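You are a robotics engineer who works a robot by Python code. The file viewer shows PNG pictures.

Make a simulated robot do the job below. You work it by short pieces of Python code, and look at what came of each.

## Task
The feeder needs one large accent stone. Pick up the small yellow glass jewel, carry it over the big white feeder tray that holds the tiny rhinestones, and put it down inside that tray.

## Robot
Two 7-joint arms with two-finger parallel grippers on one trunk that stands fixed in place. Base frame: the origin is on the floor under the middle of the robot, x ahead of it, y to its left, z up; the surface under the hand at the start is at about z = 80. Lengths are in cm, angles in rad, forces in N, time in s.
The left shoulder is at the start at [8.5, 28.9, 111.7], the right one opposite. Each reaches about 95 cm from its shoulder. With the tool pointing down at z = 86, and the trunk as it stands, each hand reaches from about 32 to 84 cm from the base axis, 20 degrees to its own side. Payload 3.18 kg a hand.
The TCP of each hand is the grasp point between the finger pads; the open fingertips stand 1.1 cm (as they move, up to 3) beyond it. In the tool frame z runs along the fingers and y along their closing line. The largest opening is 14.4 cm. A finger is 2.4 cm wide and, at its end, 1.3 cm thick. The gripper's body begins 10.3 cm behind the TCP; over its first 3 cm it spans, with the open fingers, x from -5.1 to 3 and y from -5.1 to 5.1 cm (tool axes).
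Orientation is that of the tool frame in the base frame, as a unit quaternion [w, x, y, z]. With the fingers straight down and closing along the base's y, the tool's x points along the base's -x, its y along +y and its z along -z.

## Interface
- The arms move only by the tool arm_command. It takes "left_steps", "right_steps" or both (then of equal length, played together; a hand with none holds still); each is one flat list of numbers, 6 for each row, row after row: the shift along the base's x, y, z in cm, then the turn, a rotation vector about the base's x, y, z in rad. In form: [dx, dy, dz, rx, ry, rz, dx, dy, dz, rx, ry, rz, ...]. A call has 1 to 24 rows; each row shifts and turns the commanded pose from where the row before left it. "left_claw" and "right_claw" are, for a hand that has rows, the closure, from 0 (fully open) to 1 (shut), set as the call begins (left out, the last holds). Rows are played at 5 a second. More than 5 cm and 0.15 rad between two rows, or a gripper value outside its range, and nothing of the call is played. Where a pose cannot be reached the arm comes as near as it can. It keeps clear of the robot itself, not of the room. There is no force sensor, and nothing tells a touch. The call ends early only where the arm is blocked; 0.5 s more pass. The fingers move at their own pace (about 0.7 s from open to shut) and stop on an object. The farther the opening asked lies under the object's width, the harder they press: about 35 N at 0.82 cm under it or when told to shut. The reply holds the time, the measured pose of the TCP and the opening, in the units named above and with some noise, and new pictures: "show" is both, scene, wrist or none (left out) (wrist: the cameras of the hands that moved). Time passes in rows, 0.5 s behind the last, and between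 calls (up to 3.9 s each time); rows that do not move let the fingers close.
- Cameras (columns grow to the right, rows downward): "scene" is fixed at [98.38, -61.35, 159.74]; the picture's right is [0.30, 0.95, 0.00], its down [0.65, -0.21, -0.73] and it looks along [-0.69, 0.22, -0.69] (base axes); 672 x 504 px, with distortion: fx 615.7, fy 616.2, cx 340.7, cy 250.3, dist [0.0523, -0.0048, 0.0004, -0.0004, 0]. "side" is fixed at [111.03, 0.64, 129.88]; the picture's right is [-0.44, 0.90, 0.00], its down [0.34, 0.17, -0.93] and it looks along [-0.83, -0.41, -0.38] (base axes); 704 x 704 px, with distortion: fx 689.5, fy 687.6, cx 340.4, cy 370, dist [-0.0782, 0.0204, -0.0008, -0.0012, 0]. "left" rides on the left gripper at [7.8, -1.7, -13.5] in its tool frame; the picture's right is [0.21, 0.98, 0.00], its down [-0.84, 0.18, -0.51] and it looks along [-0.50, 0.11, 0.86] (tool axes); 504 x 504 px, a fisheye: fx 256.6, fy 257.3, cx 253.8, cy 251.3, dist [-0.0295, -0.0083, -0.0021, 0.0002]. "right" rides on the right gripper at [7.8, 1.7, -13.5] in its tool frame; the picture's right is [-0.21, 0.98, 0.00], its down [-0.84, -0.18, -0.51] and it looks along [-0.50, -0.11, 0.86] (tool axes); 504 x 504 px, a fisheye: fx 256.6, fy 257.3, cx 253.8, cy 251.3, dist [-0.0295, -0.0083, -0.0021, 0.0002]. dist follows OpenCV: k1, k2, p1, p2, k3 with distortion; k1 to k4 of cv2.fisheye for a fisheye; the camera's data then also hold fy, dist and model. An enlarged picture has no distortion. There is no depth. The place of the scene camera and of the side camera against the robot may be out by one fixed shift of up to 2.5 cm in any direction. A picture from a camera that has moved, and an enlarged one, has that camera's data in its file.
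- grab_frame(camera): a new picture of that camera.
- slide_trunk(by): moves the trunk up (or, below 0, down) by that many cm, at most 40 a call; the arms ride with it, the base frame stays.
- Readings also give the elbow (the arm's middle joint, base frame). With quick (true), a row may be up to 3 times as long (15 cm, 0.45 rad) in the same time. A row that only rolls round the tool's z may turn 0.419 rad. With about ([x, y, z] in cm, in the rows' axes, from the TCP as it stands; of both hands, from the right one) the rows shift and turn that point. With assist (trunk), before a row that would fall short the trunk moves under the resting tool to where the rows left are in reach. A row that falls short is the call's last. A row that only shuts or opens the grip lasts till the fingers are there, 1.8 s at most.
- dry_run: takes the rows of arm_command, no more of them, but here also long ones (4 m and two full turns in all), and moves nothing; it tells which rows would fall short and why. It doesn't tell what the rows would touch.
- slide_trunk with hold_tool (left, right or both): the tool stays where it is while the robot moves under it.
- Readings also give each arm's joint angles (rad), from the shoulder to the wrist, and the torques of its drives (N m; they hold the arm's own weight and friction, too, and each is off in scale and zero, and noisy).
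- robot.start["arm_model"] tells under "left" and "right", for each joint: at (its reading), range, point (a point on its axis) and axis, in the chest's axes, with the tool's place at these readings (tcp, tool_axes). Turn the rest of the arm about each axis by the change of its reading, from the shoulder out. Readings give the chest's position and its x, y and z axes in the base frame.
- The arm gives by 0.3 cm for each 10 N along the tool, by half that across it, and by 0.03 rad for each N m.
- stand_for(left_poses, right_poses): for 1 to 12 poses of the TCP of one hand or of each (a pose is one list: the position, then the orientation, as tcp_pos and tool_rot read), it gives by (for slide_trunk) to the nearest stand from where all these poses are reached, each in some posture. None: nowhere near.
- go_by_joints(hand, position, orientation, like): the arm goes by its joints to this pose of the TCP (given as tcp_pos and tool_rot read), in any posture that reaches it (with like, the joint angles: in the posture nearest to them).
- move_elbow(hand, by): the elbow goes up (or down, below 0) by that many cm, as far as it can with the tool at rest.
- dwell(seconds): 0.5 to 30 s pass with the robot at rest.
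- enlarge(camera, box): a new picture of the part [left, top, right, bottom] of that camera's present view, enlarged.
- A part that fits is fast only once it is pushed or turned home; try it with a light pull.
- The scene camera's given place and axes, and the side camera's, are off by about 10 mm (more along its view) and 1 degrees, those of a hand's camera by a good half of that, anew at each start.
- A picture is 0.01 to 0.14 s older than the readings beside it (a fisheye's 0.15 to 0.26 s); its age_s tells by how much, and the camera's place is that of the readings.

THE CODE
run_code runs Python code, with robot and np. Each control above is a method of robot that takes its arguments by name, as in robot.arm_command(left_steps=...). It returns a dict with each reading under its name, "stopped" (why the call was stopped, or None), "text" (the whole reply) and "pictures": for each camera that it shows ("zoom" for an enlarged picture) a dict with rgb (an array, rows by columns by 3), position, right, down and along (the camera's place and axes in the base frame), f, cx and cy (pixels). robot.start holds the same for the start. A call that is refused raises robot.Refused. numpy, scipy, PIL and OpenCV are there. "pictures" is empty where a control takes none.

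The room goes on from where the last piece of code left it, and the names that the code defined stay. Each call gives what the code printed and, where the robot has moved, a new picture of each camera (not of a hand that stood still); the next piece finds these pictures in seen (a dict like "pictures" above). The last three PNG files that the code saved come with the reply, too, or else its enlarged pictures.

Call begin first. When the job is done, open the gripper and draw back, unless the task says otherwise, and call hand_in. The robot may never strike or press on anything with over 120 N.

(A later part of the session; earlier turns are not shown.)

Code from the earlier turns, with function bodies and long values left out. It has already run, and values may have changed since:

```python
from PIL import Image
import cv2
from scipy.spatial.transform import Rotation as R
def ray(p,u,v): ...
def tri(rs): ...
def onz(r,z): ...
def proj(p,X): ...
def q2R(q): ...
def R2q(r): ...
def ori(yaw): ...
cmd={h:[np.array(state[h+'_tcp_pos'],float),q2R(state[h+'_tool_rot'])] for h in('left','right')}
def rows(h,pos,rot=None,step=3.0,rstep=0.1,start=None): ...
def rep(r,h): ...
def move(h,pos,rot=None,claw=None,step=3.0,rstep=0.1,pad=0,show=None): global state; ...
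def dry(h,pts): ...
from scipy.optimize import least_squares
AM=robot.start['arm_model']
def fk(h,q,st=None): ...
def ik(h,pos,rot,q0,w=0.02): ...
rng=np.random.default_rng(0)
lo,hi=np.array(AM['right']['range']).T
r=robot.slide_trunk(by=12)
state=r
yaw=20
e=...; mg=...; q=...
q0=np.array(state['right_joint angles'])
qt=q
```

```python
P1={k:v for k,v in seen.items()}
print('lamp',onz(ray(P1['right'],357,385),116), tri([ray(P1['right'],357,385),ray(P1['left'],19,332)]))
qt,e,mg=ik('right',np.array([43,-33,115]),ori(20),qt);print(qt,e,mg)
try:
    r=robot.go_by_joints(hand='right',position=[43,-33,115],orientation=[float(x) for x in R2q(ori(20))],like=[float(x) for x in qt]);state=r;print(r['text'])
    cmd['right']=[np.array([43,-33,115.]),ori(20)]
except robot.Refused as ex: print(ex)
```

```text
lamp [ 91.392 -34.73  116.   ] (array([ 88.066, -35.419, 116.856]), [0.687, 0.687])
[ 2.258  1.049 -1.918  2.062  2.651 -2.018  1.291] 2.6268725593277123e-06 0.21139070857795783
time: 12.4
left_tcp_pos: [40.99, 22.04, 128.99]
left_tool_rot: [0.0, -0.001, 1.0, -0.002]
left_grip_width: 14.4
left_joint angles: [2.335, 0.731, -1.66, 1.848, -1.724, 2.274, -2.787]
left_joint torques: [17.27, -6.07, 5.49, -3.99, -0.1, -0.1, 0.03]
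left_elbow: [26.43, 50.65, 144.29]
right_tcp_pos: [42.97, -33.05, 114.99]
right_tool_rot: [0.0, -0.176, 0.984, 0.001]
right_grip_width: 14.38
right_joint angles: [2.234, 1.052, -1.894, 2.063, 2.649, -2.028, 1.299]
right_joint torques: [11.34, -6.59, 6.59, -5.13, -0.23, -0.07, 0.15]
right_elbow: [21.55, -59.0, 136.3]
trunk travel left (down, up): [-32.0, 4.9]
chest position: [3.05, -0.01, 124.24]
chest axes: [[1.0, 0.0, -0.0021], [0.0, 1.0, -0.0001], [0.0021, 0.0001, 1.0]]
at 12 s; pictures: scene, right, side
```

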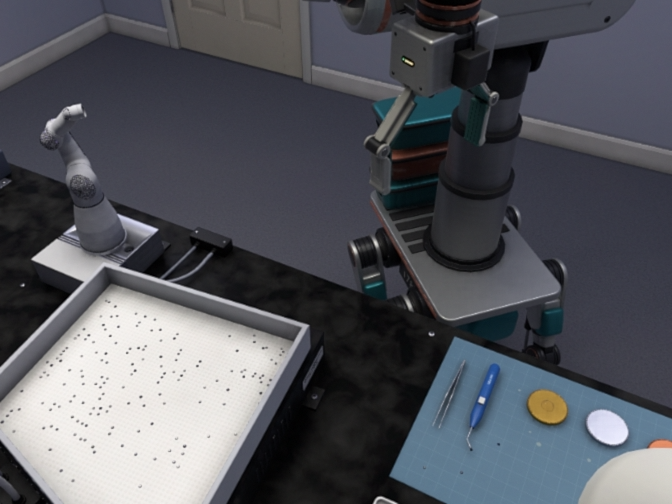

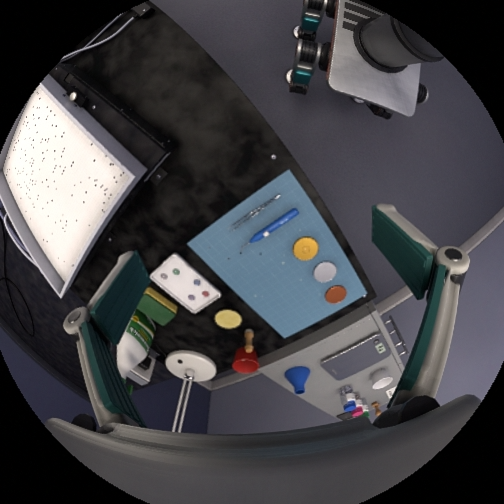

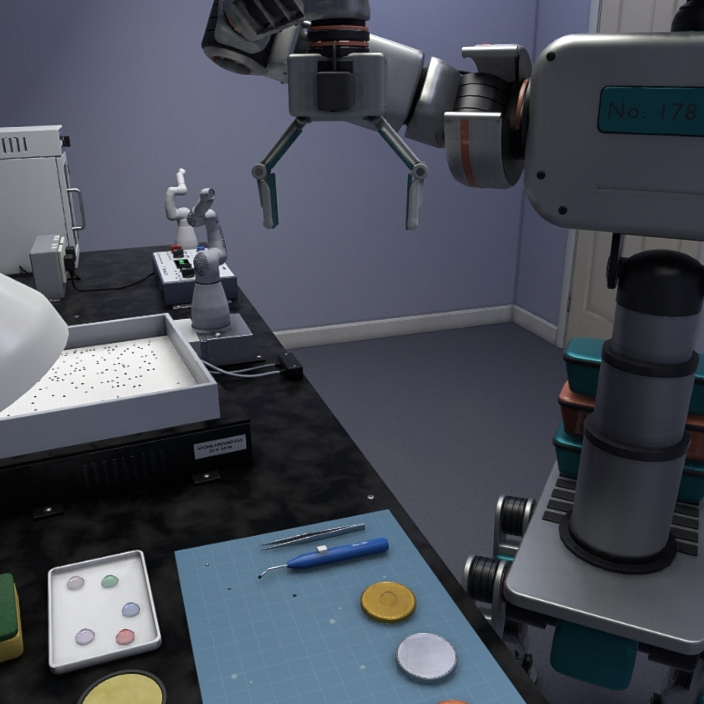

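```python
dry('right',[([60.5,-19,95],ori(20)),([60.5,-19,84],ori(20)),([60.5,-19,104],ori(20)),([48,-66,104],ori(20)),([48,-66,91],ori(20))])
r=move('right',[60.5,-19,95],ori(20),pad=2)
def zoom(cam,X,half,name=None):
    p=robot.grab_frame(camera=cam)['pictures'][cam]
    u,v=proj(p,X)[0]
    H,W=p['rgb'].shape[:2]
    u=min(max(u,half),W-half);v=min(max(v,half),H-half)
    z=robot.enlarge(camera=cam,box=[int(u-half),int(v-half),int(u-half)+2*half,int(v-half)+2*half])['pictures']['zoom']
    if name: Image.fromarray(z['rgb']).save(name+'.png')
    return z
G=np.array([60.6,-19.1,81.3])
za=zoom('right',G,42,'a')
print({a:b for a,b in za.items() if a!='rgb'})
```

```text
every row is in reach
right [60.44, -19.01, 94.8] [-0.001, -0.176, 0.984, 0.001] w 14.34 elbow [38.48, -43.55, 126.63] stopped None t 15.5
{'position': array([ 52.61, -20.21, 108.31]), 'right': array([-0.141,  0.99 ,  0.001]), 'down': array([0.854, 0.121, 0.507]), 'along': array([ 0.502,  0.073, -0.862]), 'f': 1410.8, 'cx': 256.7, 'cy': 615.4, 'age_s': 0.214}
at 16 s; pictures: scene, right, side, a.png
```

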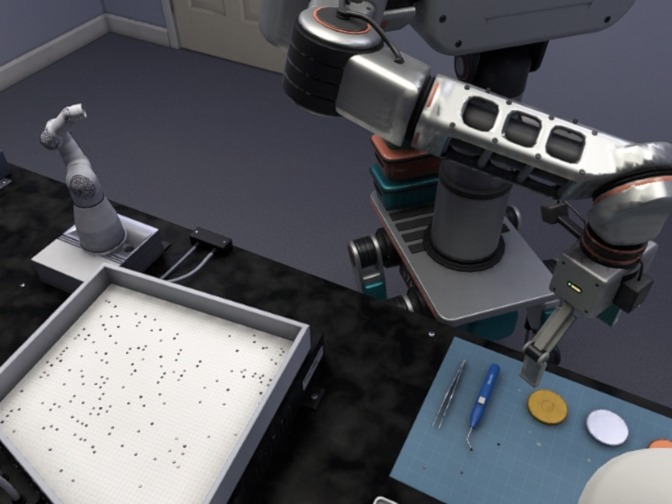

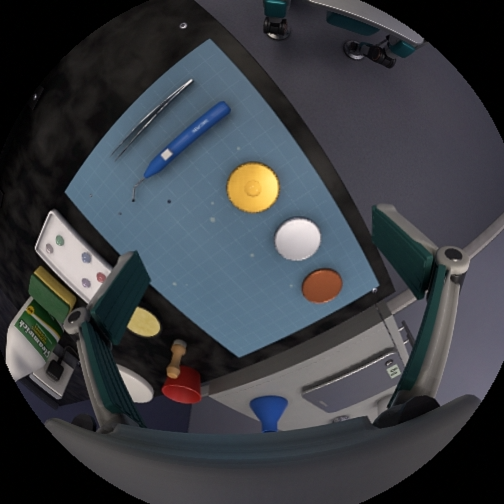

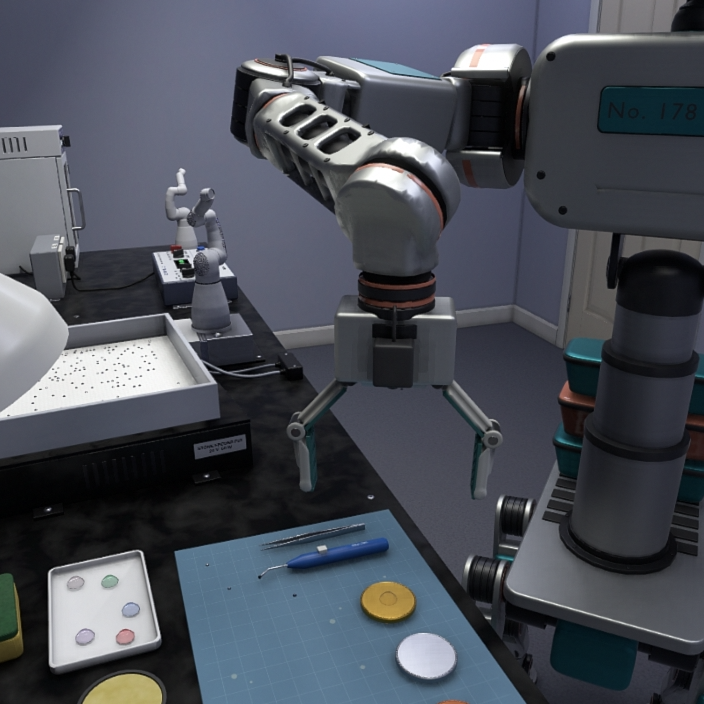

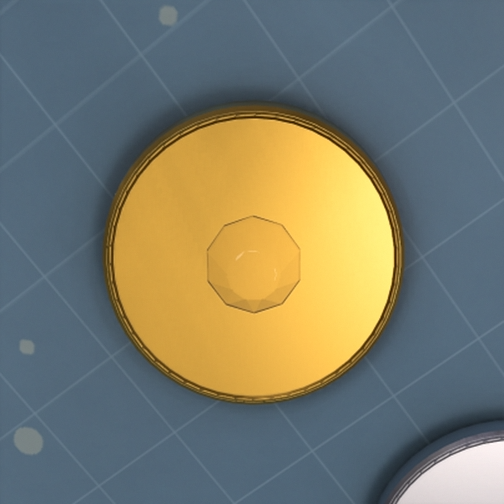

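```python
Va=[(253,216),(281,225),(300,249),(300,279),(282,303),(254,312),(226,303),(207,281),(207,250),(225,225)]
Pv=np.array([onz(ray(za,*uv),81.2) for uv in Va]);c=Pv.mean(0);print(c,np.linalg.norm(Pv-c,axis=1),np.degrees(np.arctan2((Pv-c)[:,1],(Pv-c)[:,0]))%36)
r=move('right',[60.5,-19,89],ori(8),claw=1-1.75/14.4,pad=4)
T=np.array(r['right_tcp_pos'])
zs=zoom('side',T+[0,0,-2],58,'s');zc=zoom('scene',T+[0,0,-2],56,'c');zw=zoom('right',T+[0,0,-3],60,'w')
for z in(zs,zc,zw): print({a:b for a,b in z.items() if a!='rgb'})
```

```text
[ 60.56  -19.106  81.2  ] [0.942 0.934 0.951 0.952 0.948 0.947 0.937 0.965 0.944 0.944] [8.637 9.699 8.992 8.839 8.414 8.654 8.702 9.609 8.335 7.407]
right [60.51, -18.89, 88.88] [-0.001, -0.069, 0.998, -0.001] w 1.79 elbow [39.08, -42.58, 123.92] stopped None t 17.0
{'position': array([111.03,   0.64, 129.88]), 'right': array([-0.444,  0.896,  0.   ]), 'down': array([ 0.339,  0.168, -0.926]), 'along': array([-0.83 , -0.411, -0.378]), 'f': 4065.7, 'cx': 48.7, 'cy': -837.1, 'age_s': 0.087}
{'position': array([ 98.38, -61.35, 159.74]), 'right': array([0.299, 0.954, 0.   ]), 'down': array([ 0.655, -0.205, -0.727]), 'along': array([-0.694,  0.217, -0.686]), 'f': 2801.0, 'cx': -616.4, 'cy': -381.1, 'age_s': 0.11}
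{'position': array([ 52.58, -18.33, 102.36]), 'right': array([ 0.072,  0.997, -0.003]), 'down': array([ 0.86 , -0.06 ,  0.506]), 'along': array([ 0.504, -0.039, -0.863]), 'f': 1015.5, 'cx': 251.0, 'cy': 343.2, 'age_s': 0.216}
at 17 s; pictures: scene, right, side, s.png, c.png, w.png
```

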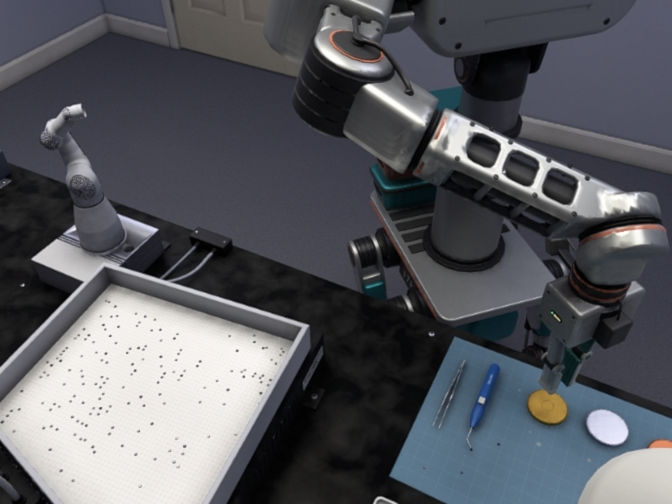

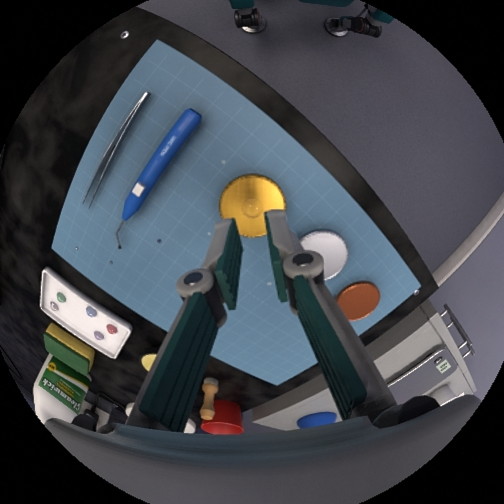

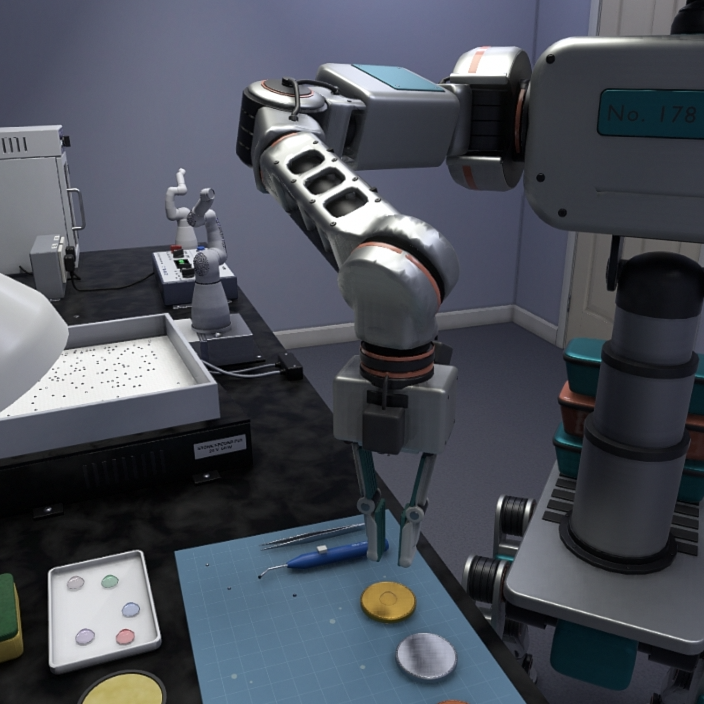

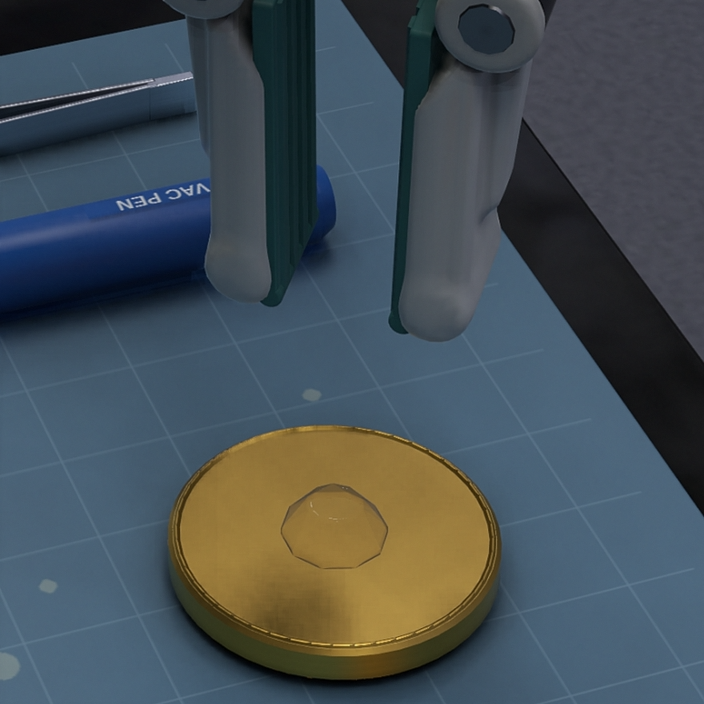

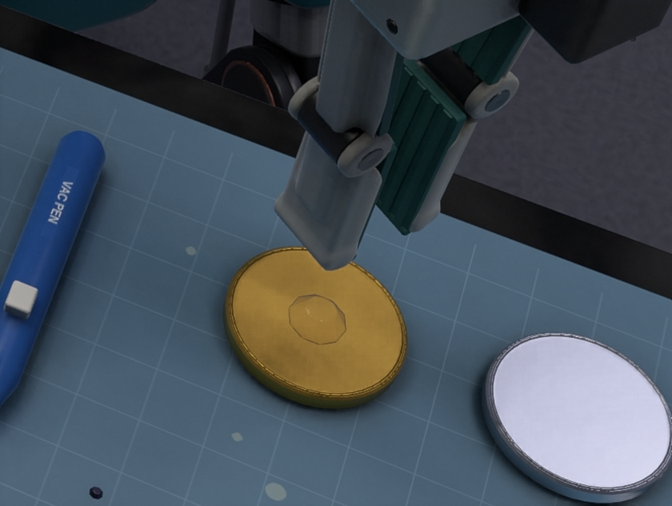

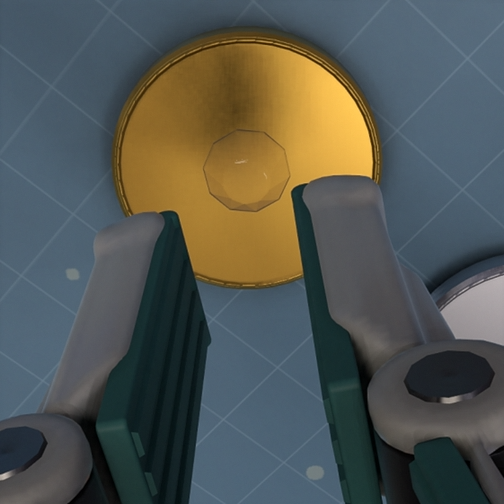

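```python
Vw=[(239,130),(266,132),(285,150),(290,175),(279,198),(257,211),(232,209),(211,194),(204,168),(215,144)]
for z in (80.5,81,81.2,81.5,82):
    A=np.array([onz(ray(za,*uv),z) for uv in Va]);B=np.array([onz(ray(zw,*uv),z) for uv in Vw])
    print(z,A.mean(0),np.linalg.norm(A-A.mean(0),axis=1).mean().round(3),B.mean(0),np.linalg.norm(B-B.mean(0),axis=1).mean().round(3))
g,e=tri([ray(zs,334.5,529.5),ray(zc,317.5,319)]);print('gem',g,e)
t,e=tri([ray(zs,397,332),ray(zc,406,233)]);print('tip',t,e,'tip-gem',t-g)
M=q2R(state['right_tool_rot']).as_matrix()
print('nominal pad corner',T+M@np.array([-1.2,0.9,3.0]))
for sx in(1,-1):
  for sy in(1,-1):
    X=T+M@np.array([1.2*sx,0.9*sy,3.0]);print(sx,sy,proj(zw,X),proj(zs,X),proj(zc,X))
for n,z,b in(('s2',zs,(190,200,510,360)),('w2',zw,(130,100,390,360))):
    im=Image.fromarray(z['rgb']).crop(b);im.resize((im.width*4,im.height*4),Image.BICUBIC).save(n+'.png')
```

```text
80.5 [ 60.766 -19.078  80.5  ] 0.971 [ 60.855 -19.072  80.5  ] 0.987
81 [ 60.619 -19.098  81.   ] 0.954 [ 60.665 -19.055  81.   ] 0.964
81.2 [ 60.56  -19.106  81.2  ] 0.947 [ 60.59  -19.049  81.2  ] 0.955
81.5 [ 60.472 -19.118  81.5  ] 0.936 [ 60.476 -19.038  81.5  ] 0.942
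82 [ 60.326 -19.139  82.   ] 0.919 [ 60.287 -19.021  82.   ] 0.919
gem [ 60.692 -18.932  83.552] [0.119, 0.119]
tip [ 61.407 -17.666  88.561] [0.18, 0.18] tip-gem [0.715 1.266 5.008]
nominal pad corner [ 61.569 -17.84   85.876]
1 1 [[290.957 189.273]] [[420.553 370.011]] [[330.132 235.002]]
1 -1 [[189.719 209.376]] [[315.437 347.578]] [[283.7   255.967]]
-1 1 [[315.527 308.713]] [[385.238 462.886]] [[381.047 295.11 ]]
-1 -1 [[220.41  326.339]] [[277.04  438.992]] [[334.091 316.859]]
at 17 s; pictures: s2.png, w2.png
```

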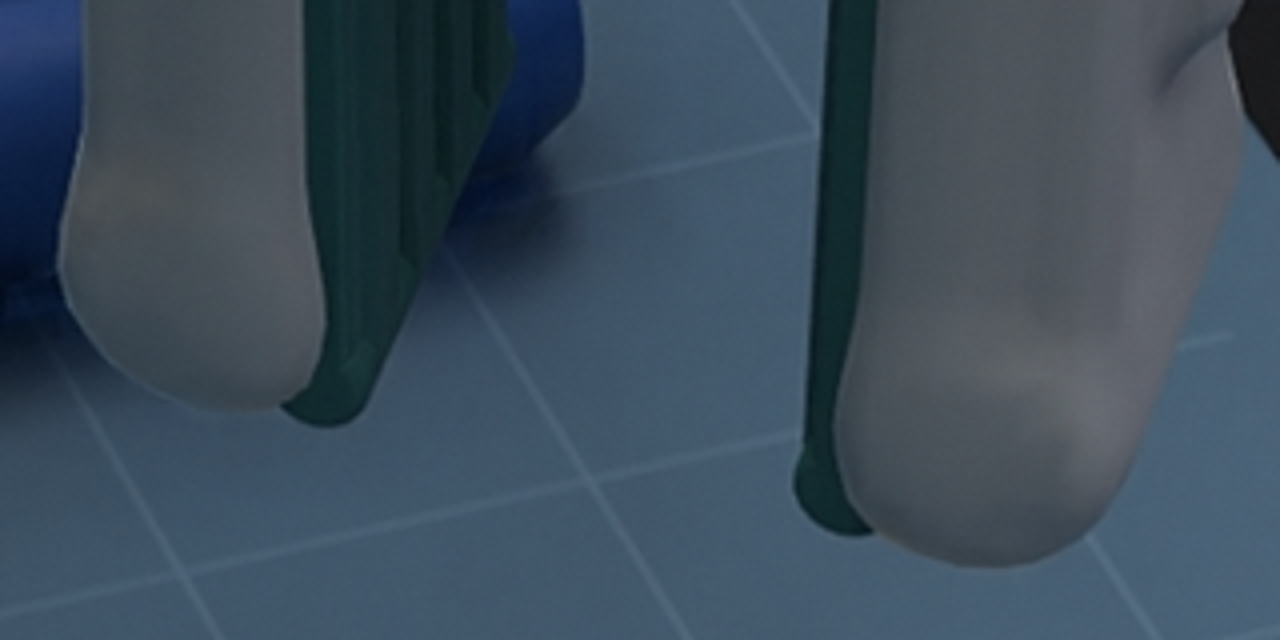

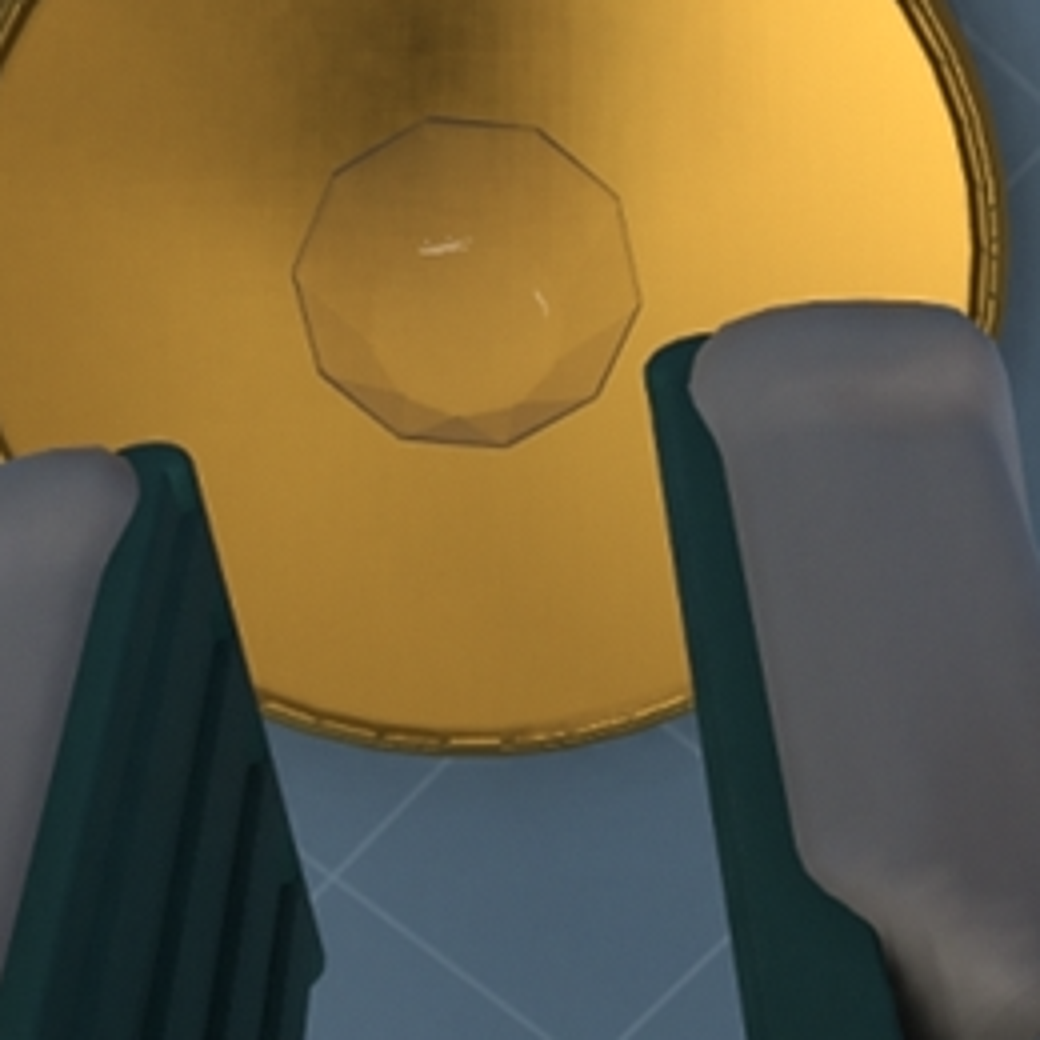

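```python
r=move('right',[60.6,-19.1,87],ori(8.7),claw=1-3.0/14.4,pad=2)
r=move('right',[60.6,-19.1,85.0],ori(8.7),step=0.7,pad=2)
SB=[340,545,440,645];CB=[497,360,597,435]
def looks(n=''):
    zs=robot.enlarge(camera='side',box=SB)['pictures']['zoom']
    zc=robot.enlarge(camera='scene',box=CB)['pictures']['zoom']
    zw=robot.enlarge(camera='right',box=[203,175,303,275])['pictures']['zoom']
    return zs,zc,zw
L1=looks()
```

```text
right [60.47, -19.11, 87.01] [-0.001, -0.075, 0.997, -0.001] w 2.96 elbow [38.78, -42.63, 122.67] stopped None t 17.8
right [60.47, -19.2, 85.05] [-0.002, -0.075, 0.997, -0.001] w 2.96 elbow [39.03, -42.42, 121.78] stopped None t 18.9
at 19 s; pictures: scene, right, side, 034_zoom.png, 035_zoom.png, 036_zoom.png
```

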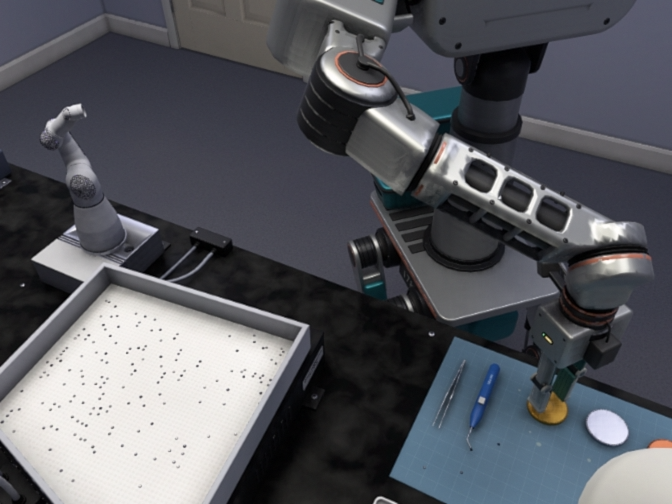

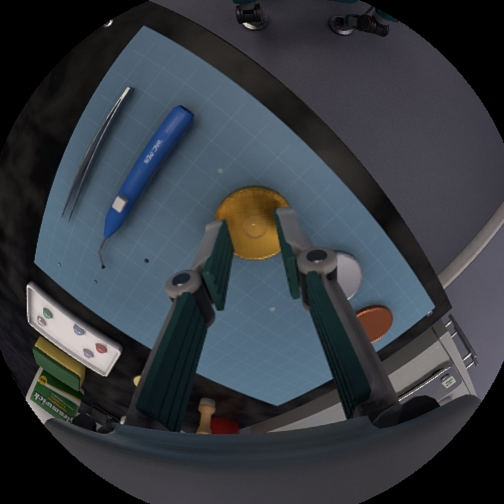

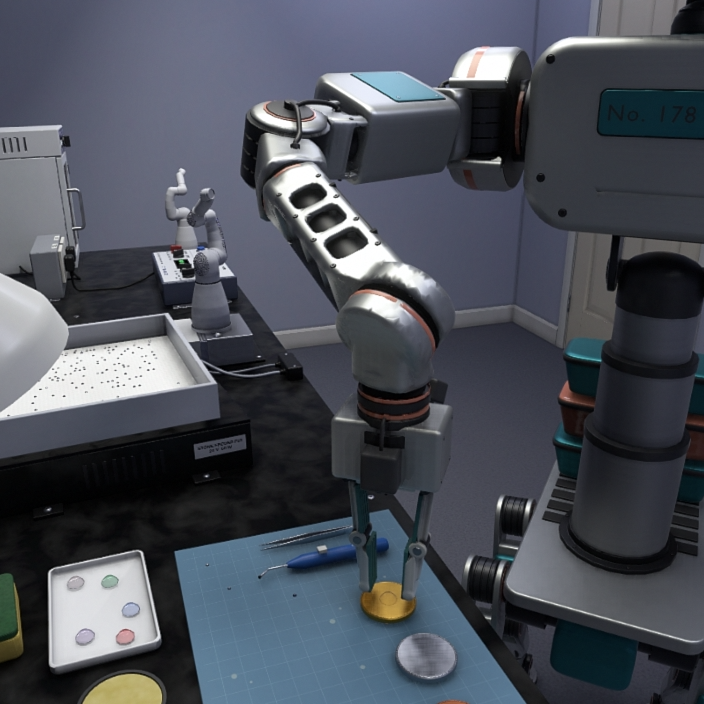

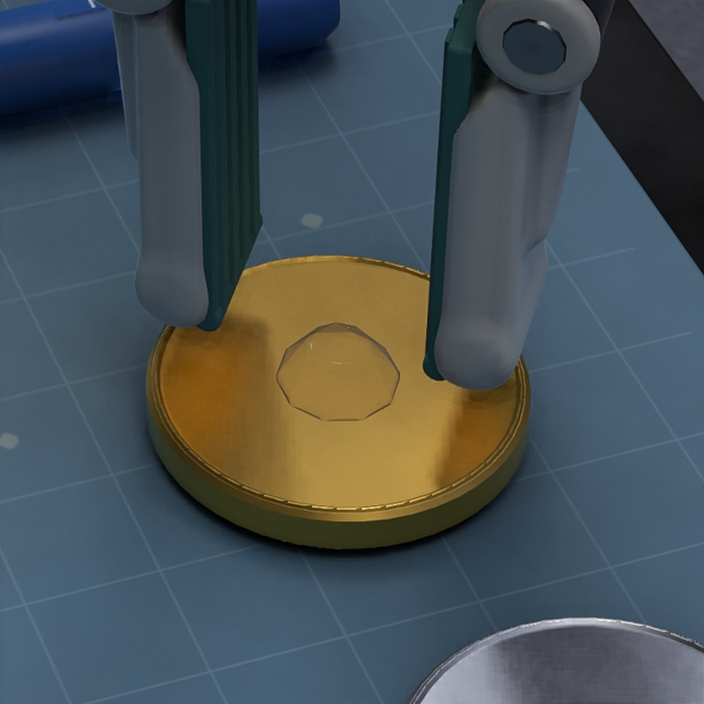

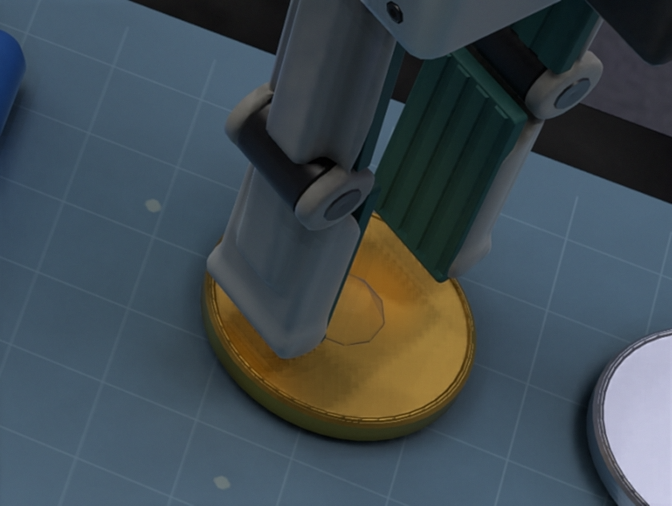

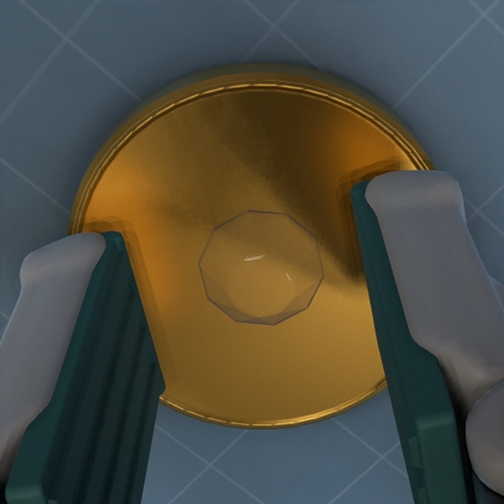

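```python
def gray(z): return cv2.cvtColor(z['rgb'],cv2.COLOR_RGB2GRAY).astype(np.float32)
def track(a,b,box):
    l,t,r_,bt=box;res=cv2.matchTemplate(gray(b),gray(a)[t:bt,l:r_],cv2.TM_CCOEFF_NORMED)
    _,m,_,(x,y)=cv2.minMaxLoc(res)
    def sub(p,q,s): return 0.5*(p-s)/(p-2*q+s)
    dx=sub(*res[y,x-1:x+2]) if 0<x<res.shape[1]-1 else 0;dy=sub(*res[y-1:y+2,x]) if 0<y<res.shape[0]-1 else 0
    return round(float(x+dx-l),1),round(float(y+dy-t),1),round(m,2)
for z in (84.6,84.35):
    r=move('right',[60.65,-19.0,z],pad=1)
    L=looks()
    print(z,track(L1[0],L[0],(485,10,590,90)),track(L1[0],L[0],(270,490,420,555)),r['right_joint torques'])
```

```text
right [60.6, -19.08, 84.61] [-0.002, -0.075, 0.997, -0.001] w 2.96 elbow [38.95, -42.07, 121.45] stopped None t 19.5
84.6 (6.3, 24.6, 0.99) (0.0, -0.0, 1.0) [18.54, -1.29, 7.06, -1.59, -0.5, 0.15, 0.12]
right [60.61, -19.22, 84.28] [-0.001, -0.075, 0.997, -0.001] w 2.96 elbow [39.17, -41.96, 121.14] stopped None t 20.4
84.35 (-0.1, 41.2, 0.94) (-0.0, 0.0, 1.0) [18.41, -1.3, 7.06, -1.56, -0.45, 0.13, 0.13]
at 20 s; pictures: scene, right, side, 043_zoom.png, 044_zoom.png, 045_zoom.png
```

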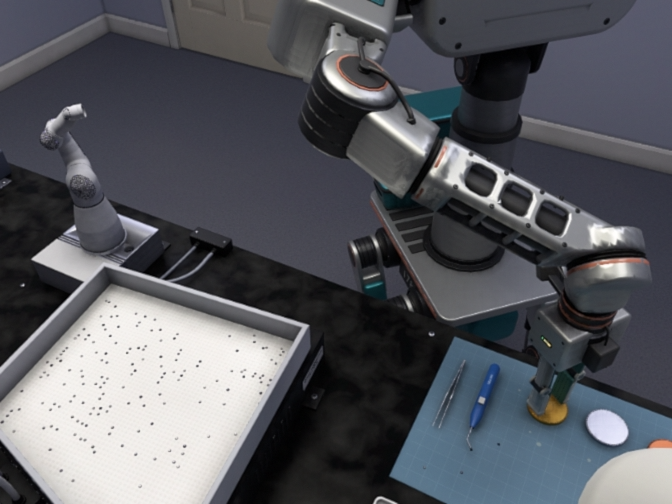

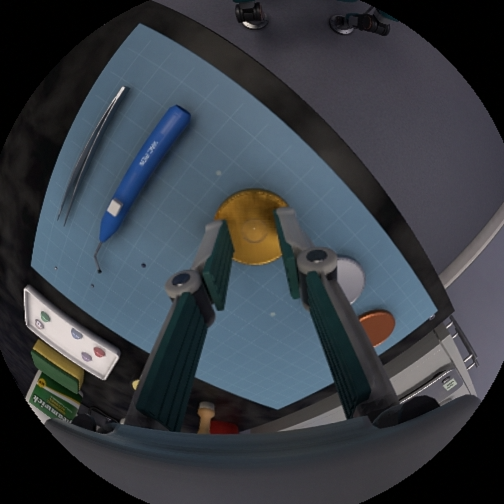

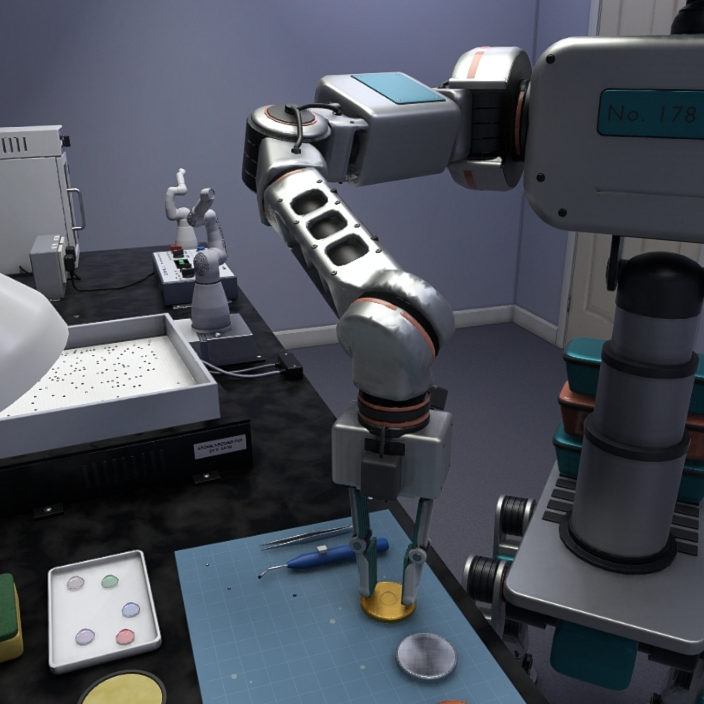

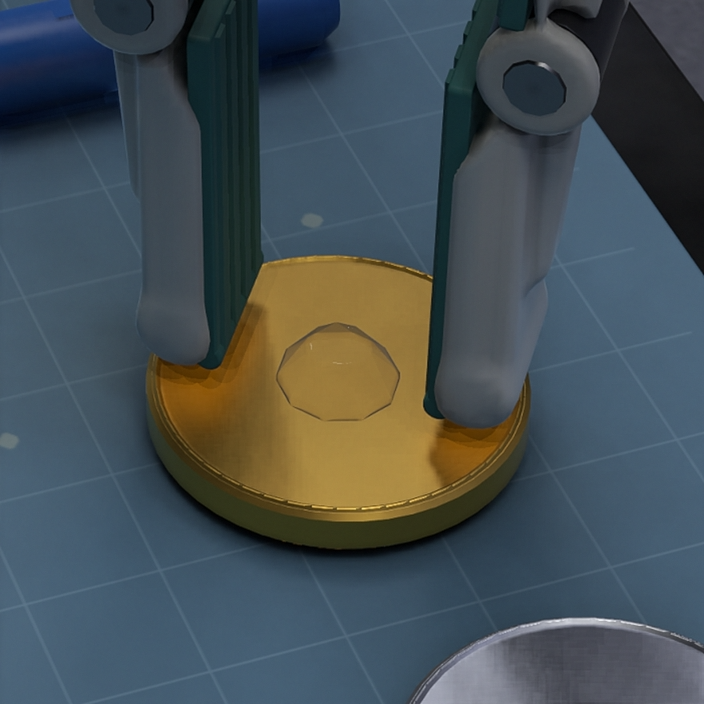

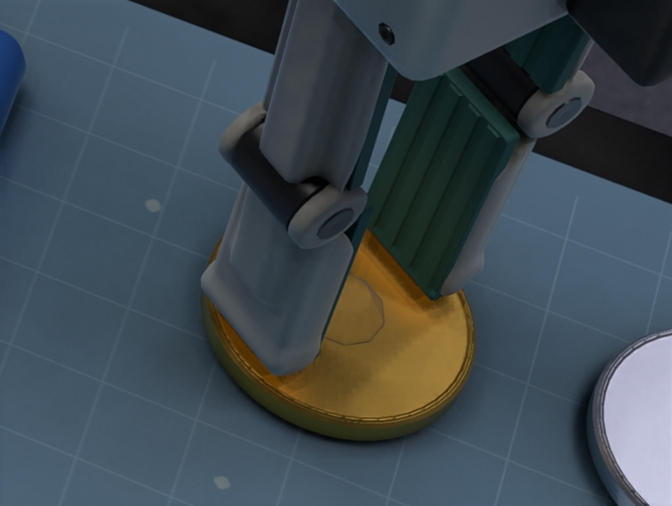

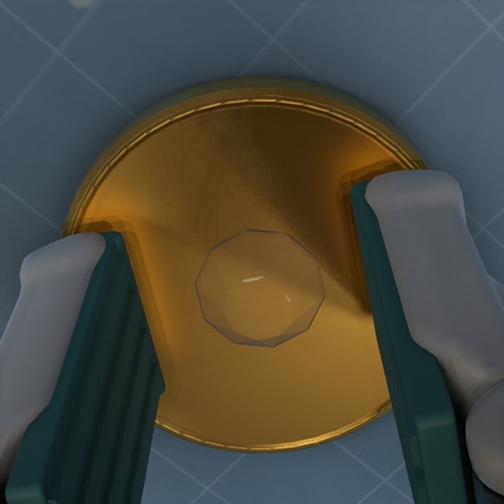

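```python
prev=41.2
for z in (84.25,84.15,84.05,83.95):
    r=move('right',[60.65,-18.97,z],pad=1)
    L=looks()
    tk=track(L1[0],L[0],(485,10,590,90))
    print(z,tk,track(L1[0],L[0],(270,490,420,555)),r['right_joint torques'])
    if r['right_joint torques'][0]<16.8: break
```

```text
right [60.58, -19.0, 84.21] [-0.001, -0.075, 0.997, -0.001] w 2.96 elbow [39.18, -41.79, 121.29] stopped None t 20.9
84.25 (4.7, 51.9, 0.94) (0.0, -0.0, 1.0) [18.51, -1.17, 7.02, -1.61, -0.48, 0.11, 0.16]
right [60.62, -19.07, 84.08] [-0.001, -0.075, 0.997, -0.001] w 2.96 elbow [38.91, -41.92, 121.06] stopped None t 21.4
84.15 (5.1, 57.6, 0.93) (0.0, 0.0, 1.0) [18.6, -1.25, 7.11, -1.58, -0.49, 0.13, 0.14]
right [60.61, -19.01, 83.99] [-0.001, -0.075, 0.997, -0.001] w 2.96 elbow [39.05, -41.94, 121.33] stopped None t 22.0
84.05 (13.8, 66.0, 0.94) (0.0, 0.0, 1.0) [18.78, -1.05, 7.02, -1.26, -0.28, -0.01, 0.13]
right [60.5, -19.0, 83.92] [-0.001, -0.075, 0.997, -0.001] w 2.96 elbow [38.87, -41.88, 120.91] stopped None t 22.8
83.95 (7.9, 68.3, 0.93) (0.0, -0.0, 1.0) [18.72, -0.84, 7.06, -1.15, -0.25, -0.05, 0.17]
at 23 s; pictures: scene, right, side, 060_zoom.png, 061_zoom.png, 062_zoom.png
```

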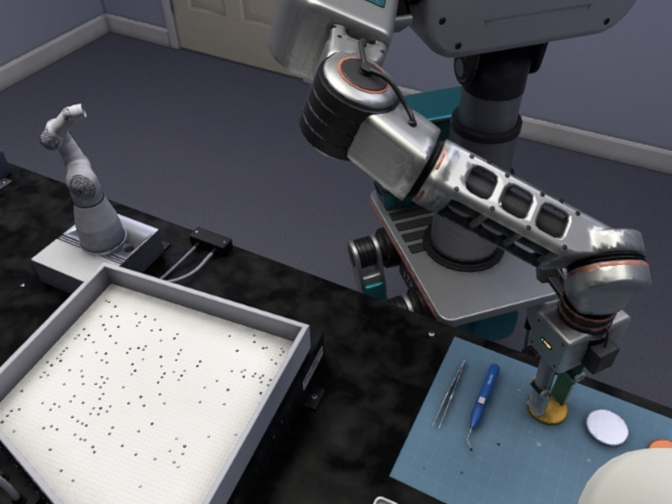

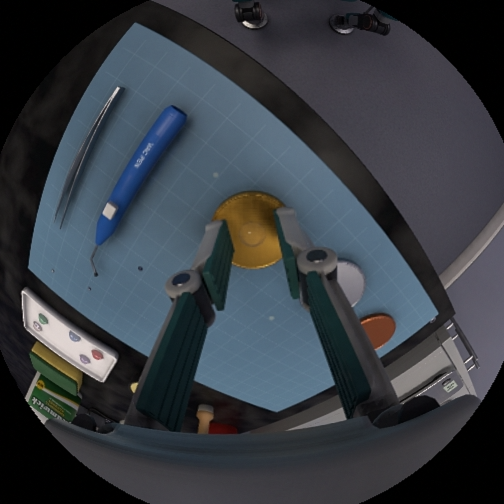

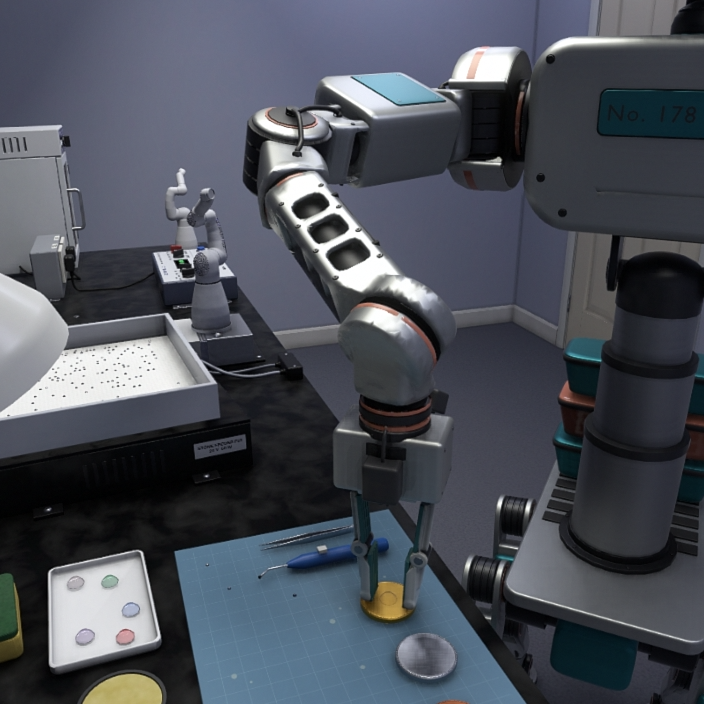

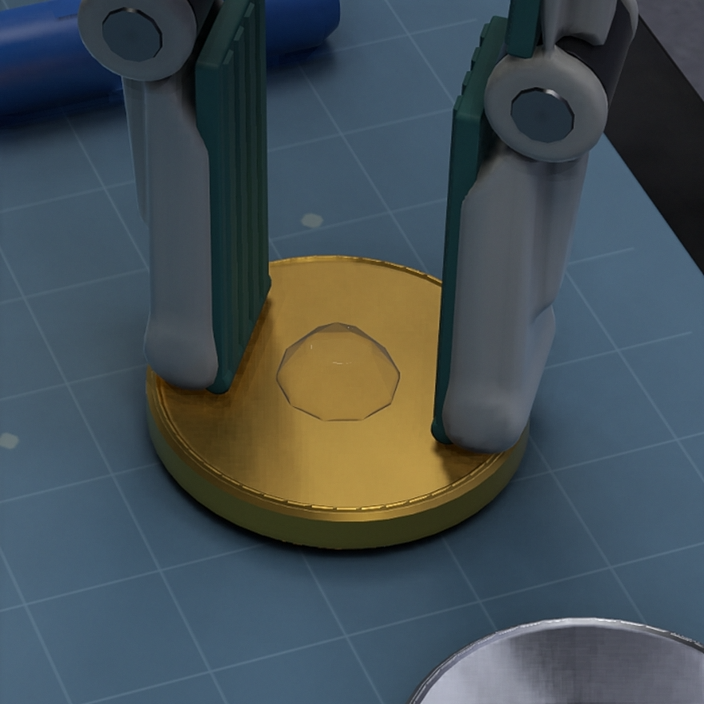

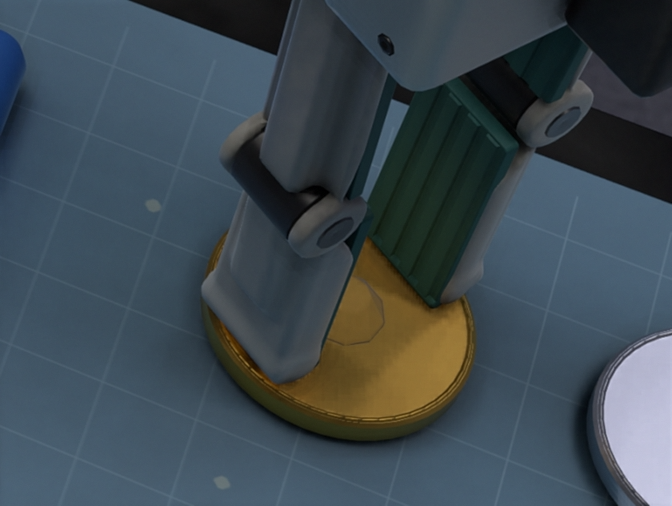

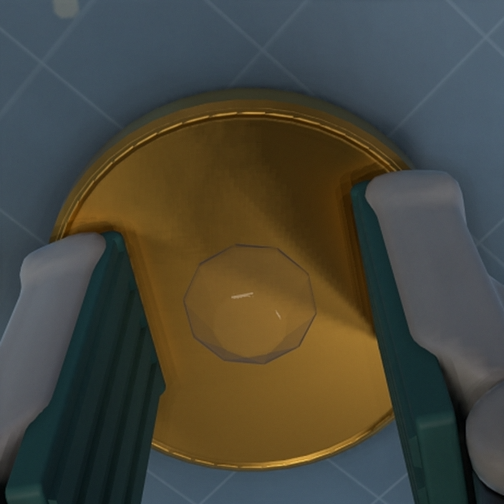

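```python
for z in (83.87,83.79,83.71):
    r=move('right',[60.65,-19.02,z],pad=1)
    L=looks()
    tk=track(L1[0],L[0],(485,10,590,90))
    print(z,tk,track(L1[0],L[0],(270,490,420,555)),r['right_joint torques'])
    if r['right_joint torques'][0]<17.6: break
```

```text
right [60.71, -19.03, 83.97] [-0.001, -0.075, 0.997, -0.001] w 2.96 elbow [38.87, -41.88, 120.91] stopped None t 23.4
83.87 (4.0, 69.7, 0.93) (-0.0, 0.0, 1.0) [18.51, -1.32, 7.17, -1.48, -0.23, -0.05, 0.13]
right [60.7, -19.02, 83.92] [-0.001, -0.075, 0.997, -0.001] w 2.96 elbow [38.94, -41.89, 120.91] stopped None t 23.8
83.79 (2.8, 73.1, 0.93) (0.1, 0.1, 1.0) [18.2, -1.03, 6.95, -1.51, -0.52, 0.2, 0.14]
right [60.7, -19.02, 83.92] [-0.001, -0.075, 0.997, -0.001] w 2.96 elbow [38.62, -41.95, 120.9] stopped None t 24.3
83.71 (2.6, 73.6, 0.92) (-0.3, 0.7, 0.99) [17.65, -0.66, 6.72, -1.13, -0.44, 0.2, 0.17]
at 24 s; pictures: scene, side, 073_zoom.png, 074_zoom.png, 075_zoom.png
```

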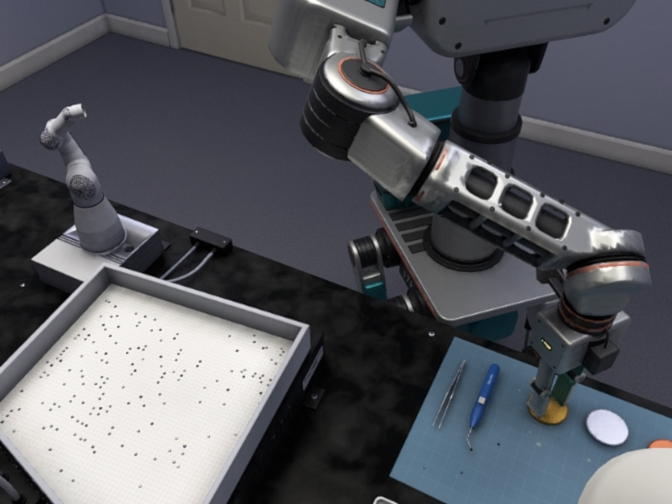

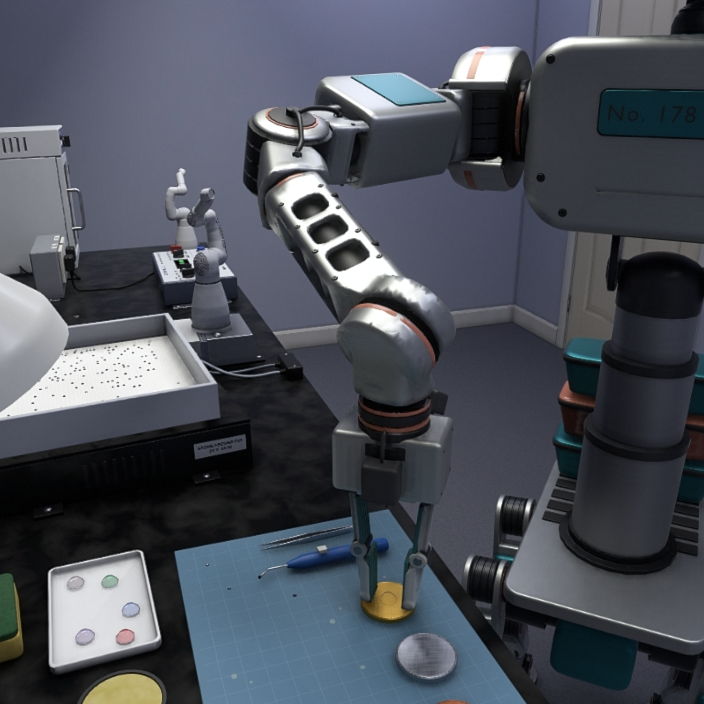

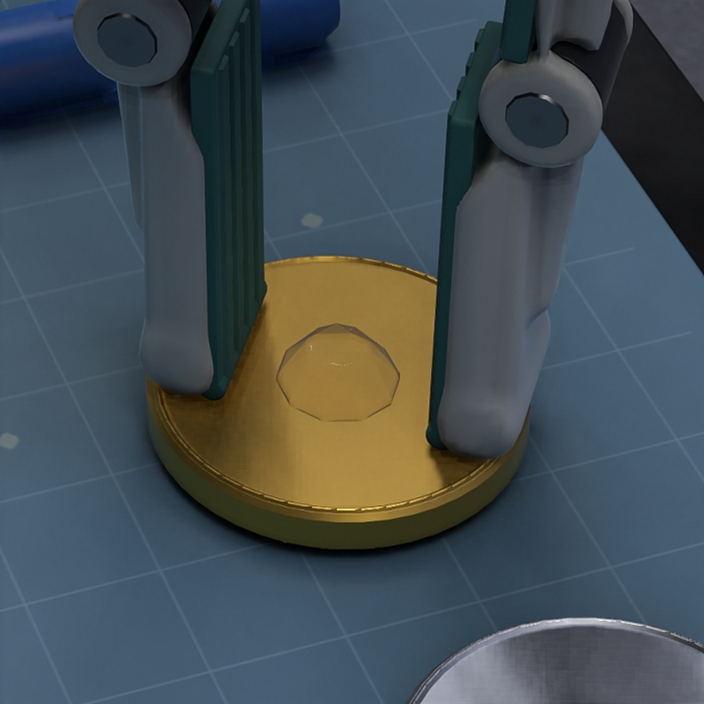

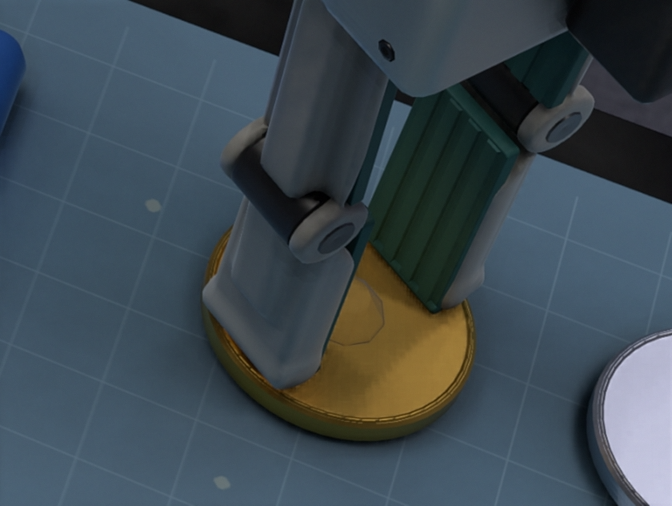

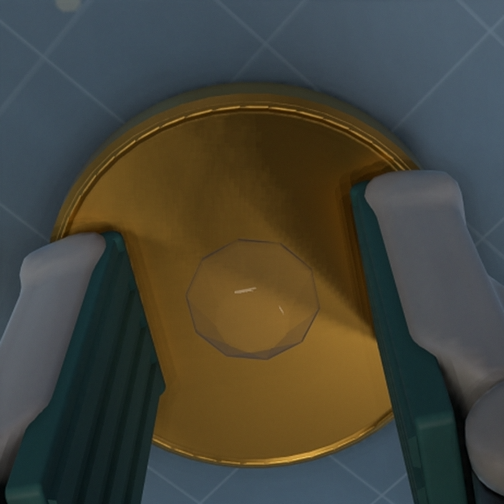

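```python
r=move('right',[60.65,-19.02,83.73],claw=1-2.2/14.4,pad=3)
print(r['right_joint torques'])
r=move('right',[60.65,-19.02,83.73],claw=1-1.5/14.4,pad=4)
print(r['right_joint torques'])
L=looks();print(track(L1[0],L[0],(270,490,420,555)))
```

```text
right [60.67, -19.0, 83.84] [0.0, -0.075, 0.997, 0.0] w 2.11 elbow [39.24, -41.87, 121.16] stopped None t 26.2
[18.31, -0.99, 6.44, -1.34, -0.55, 0.01, 0.2]
right [60.71, -19.02, 83.86] [0.0, -0.075, 0.997, 0.0] w 1.58 elbow [39.24, -41.87, 121.16] stopped None t 27.8
[17.67, -1.14, 6.71, -1.54, -0.52, 0.13, 0.14]
(0.1, 0.2, 0.95)
at 28 s; pictures: scene, right, side, 079_zoom.png, 080_zoom.png, 081_zoom.png
```

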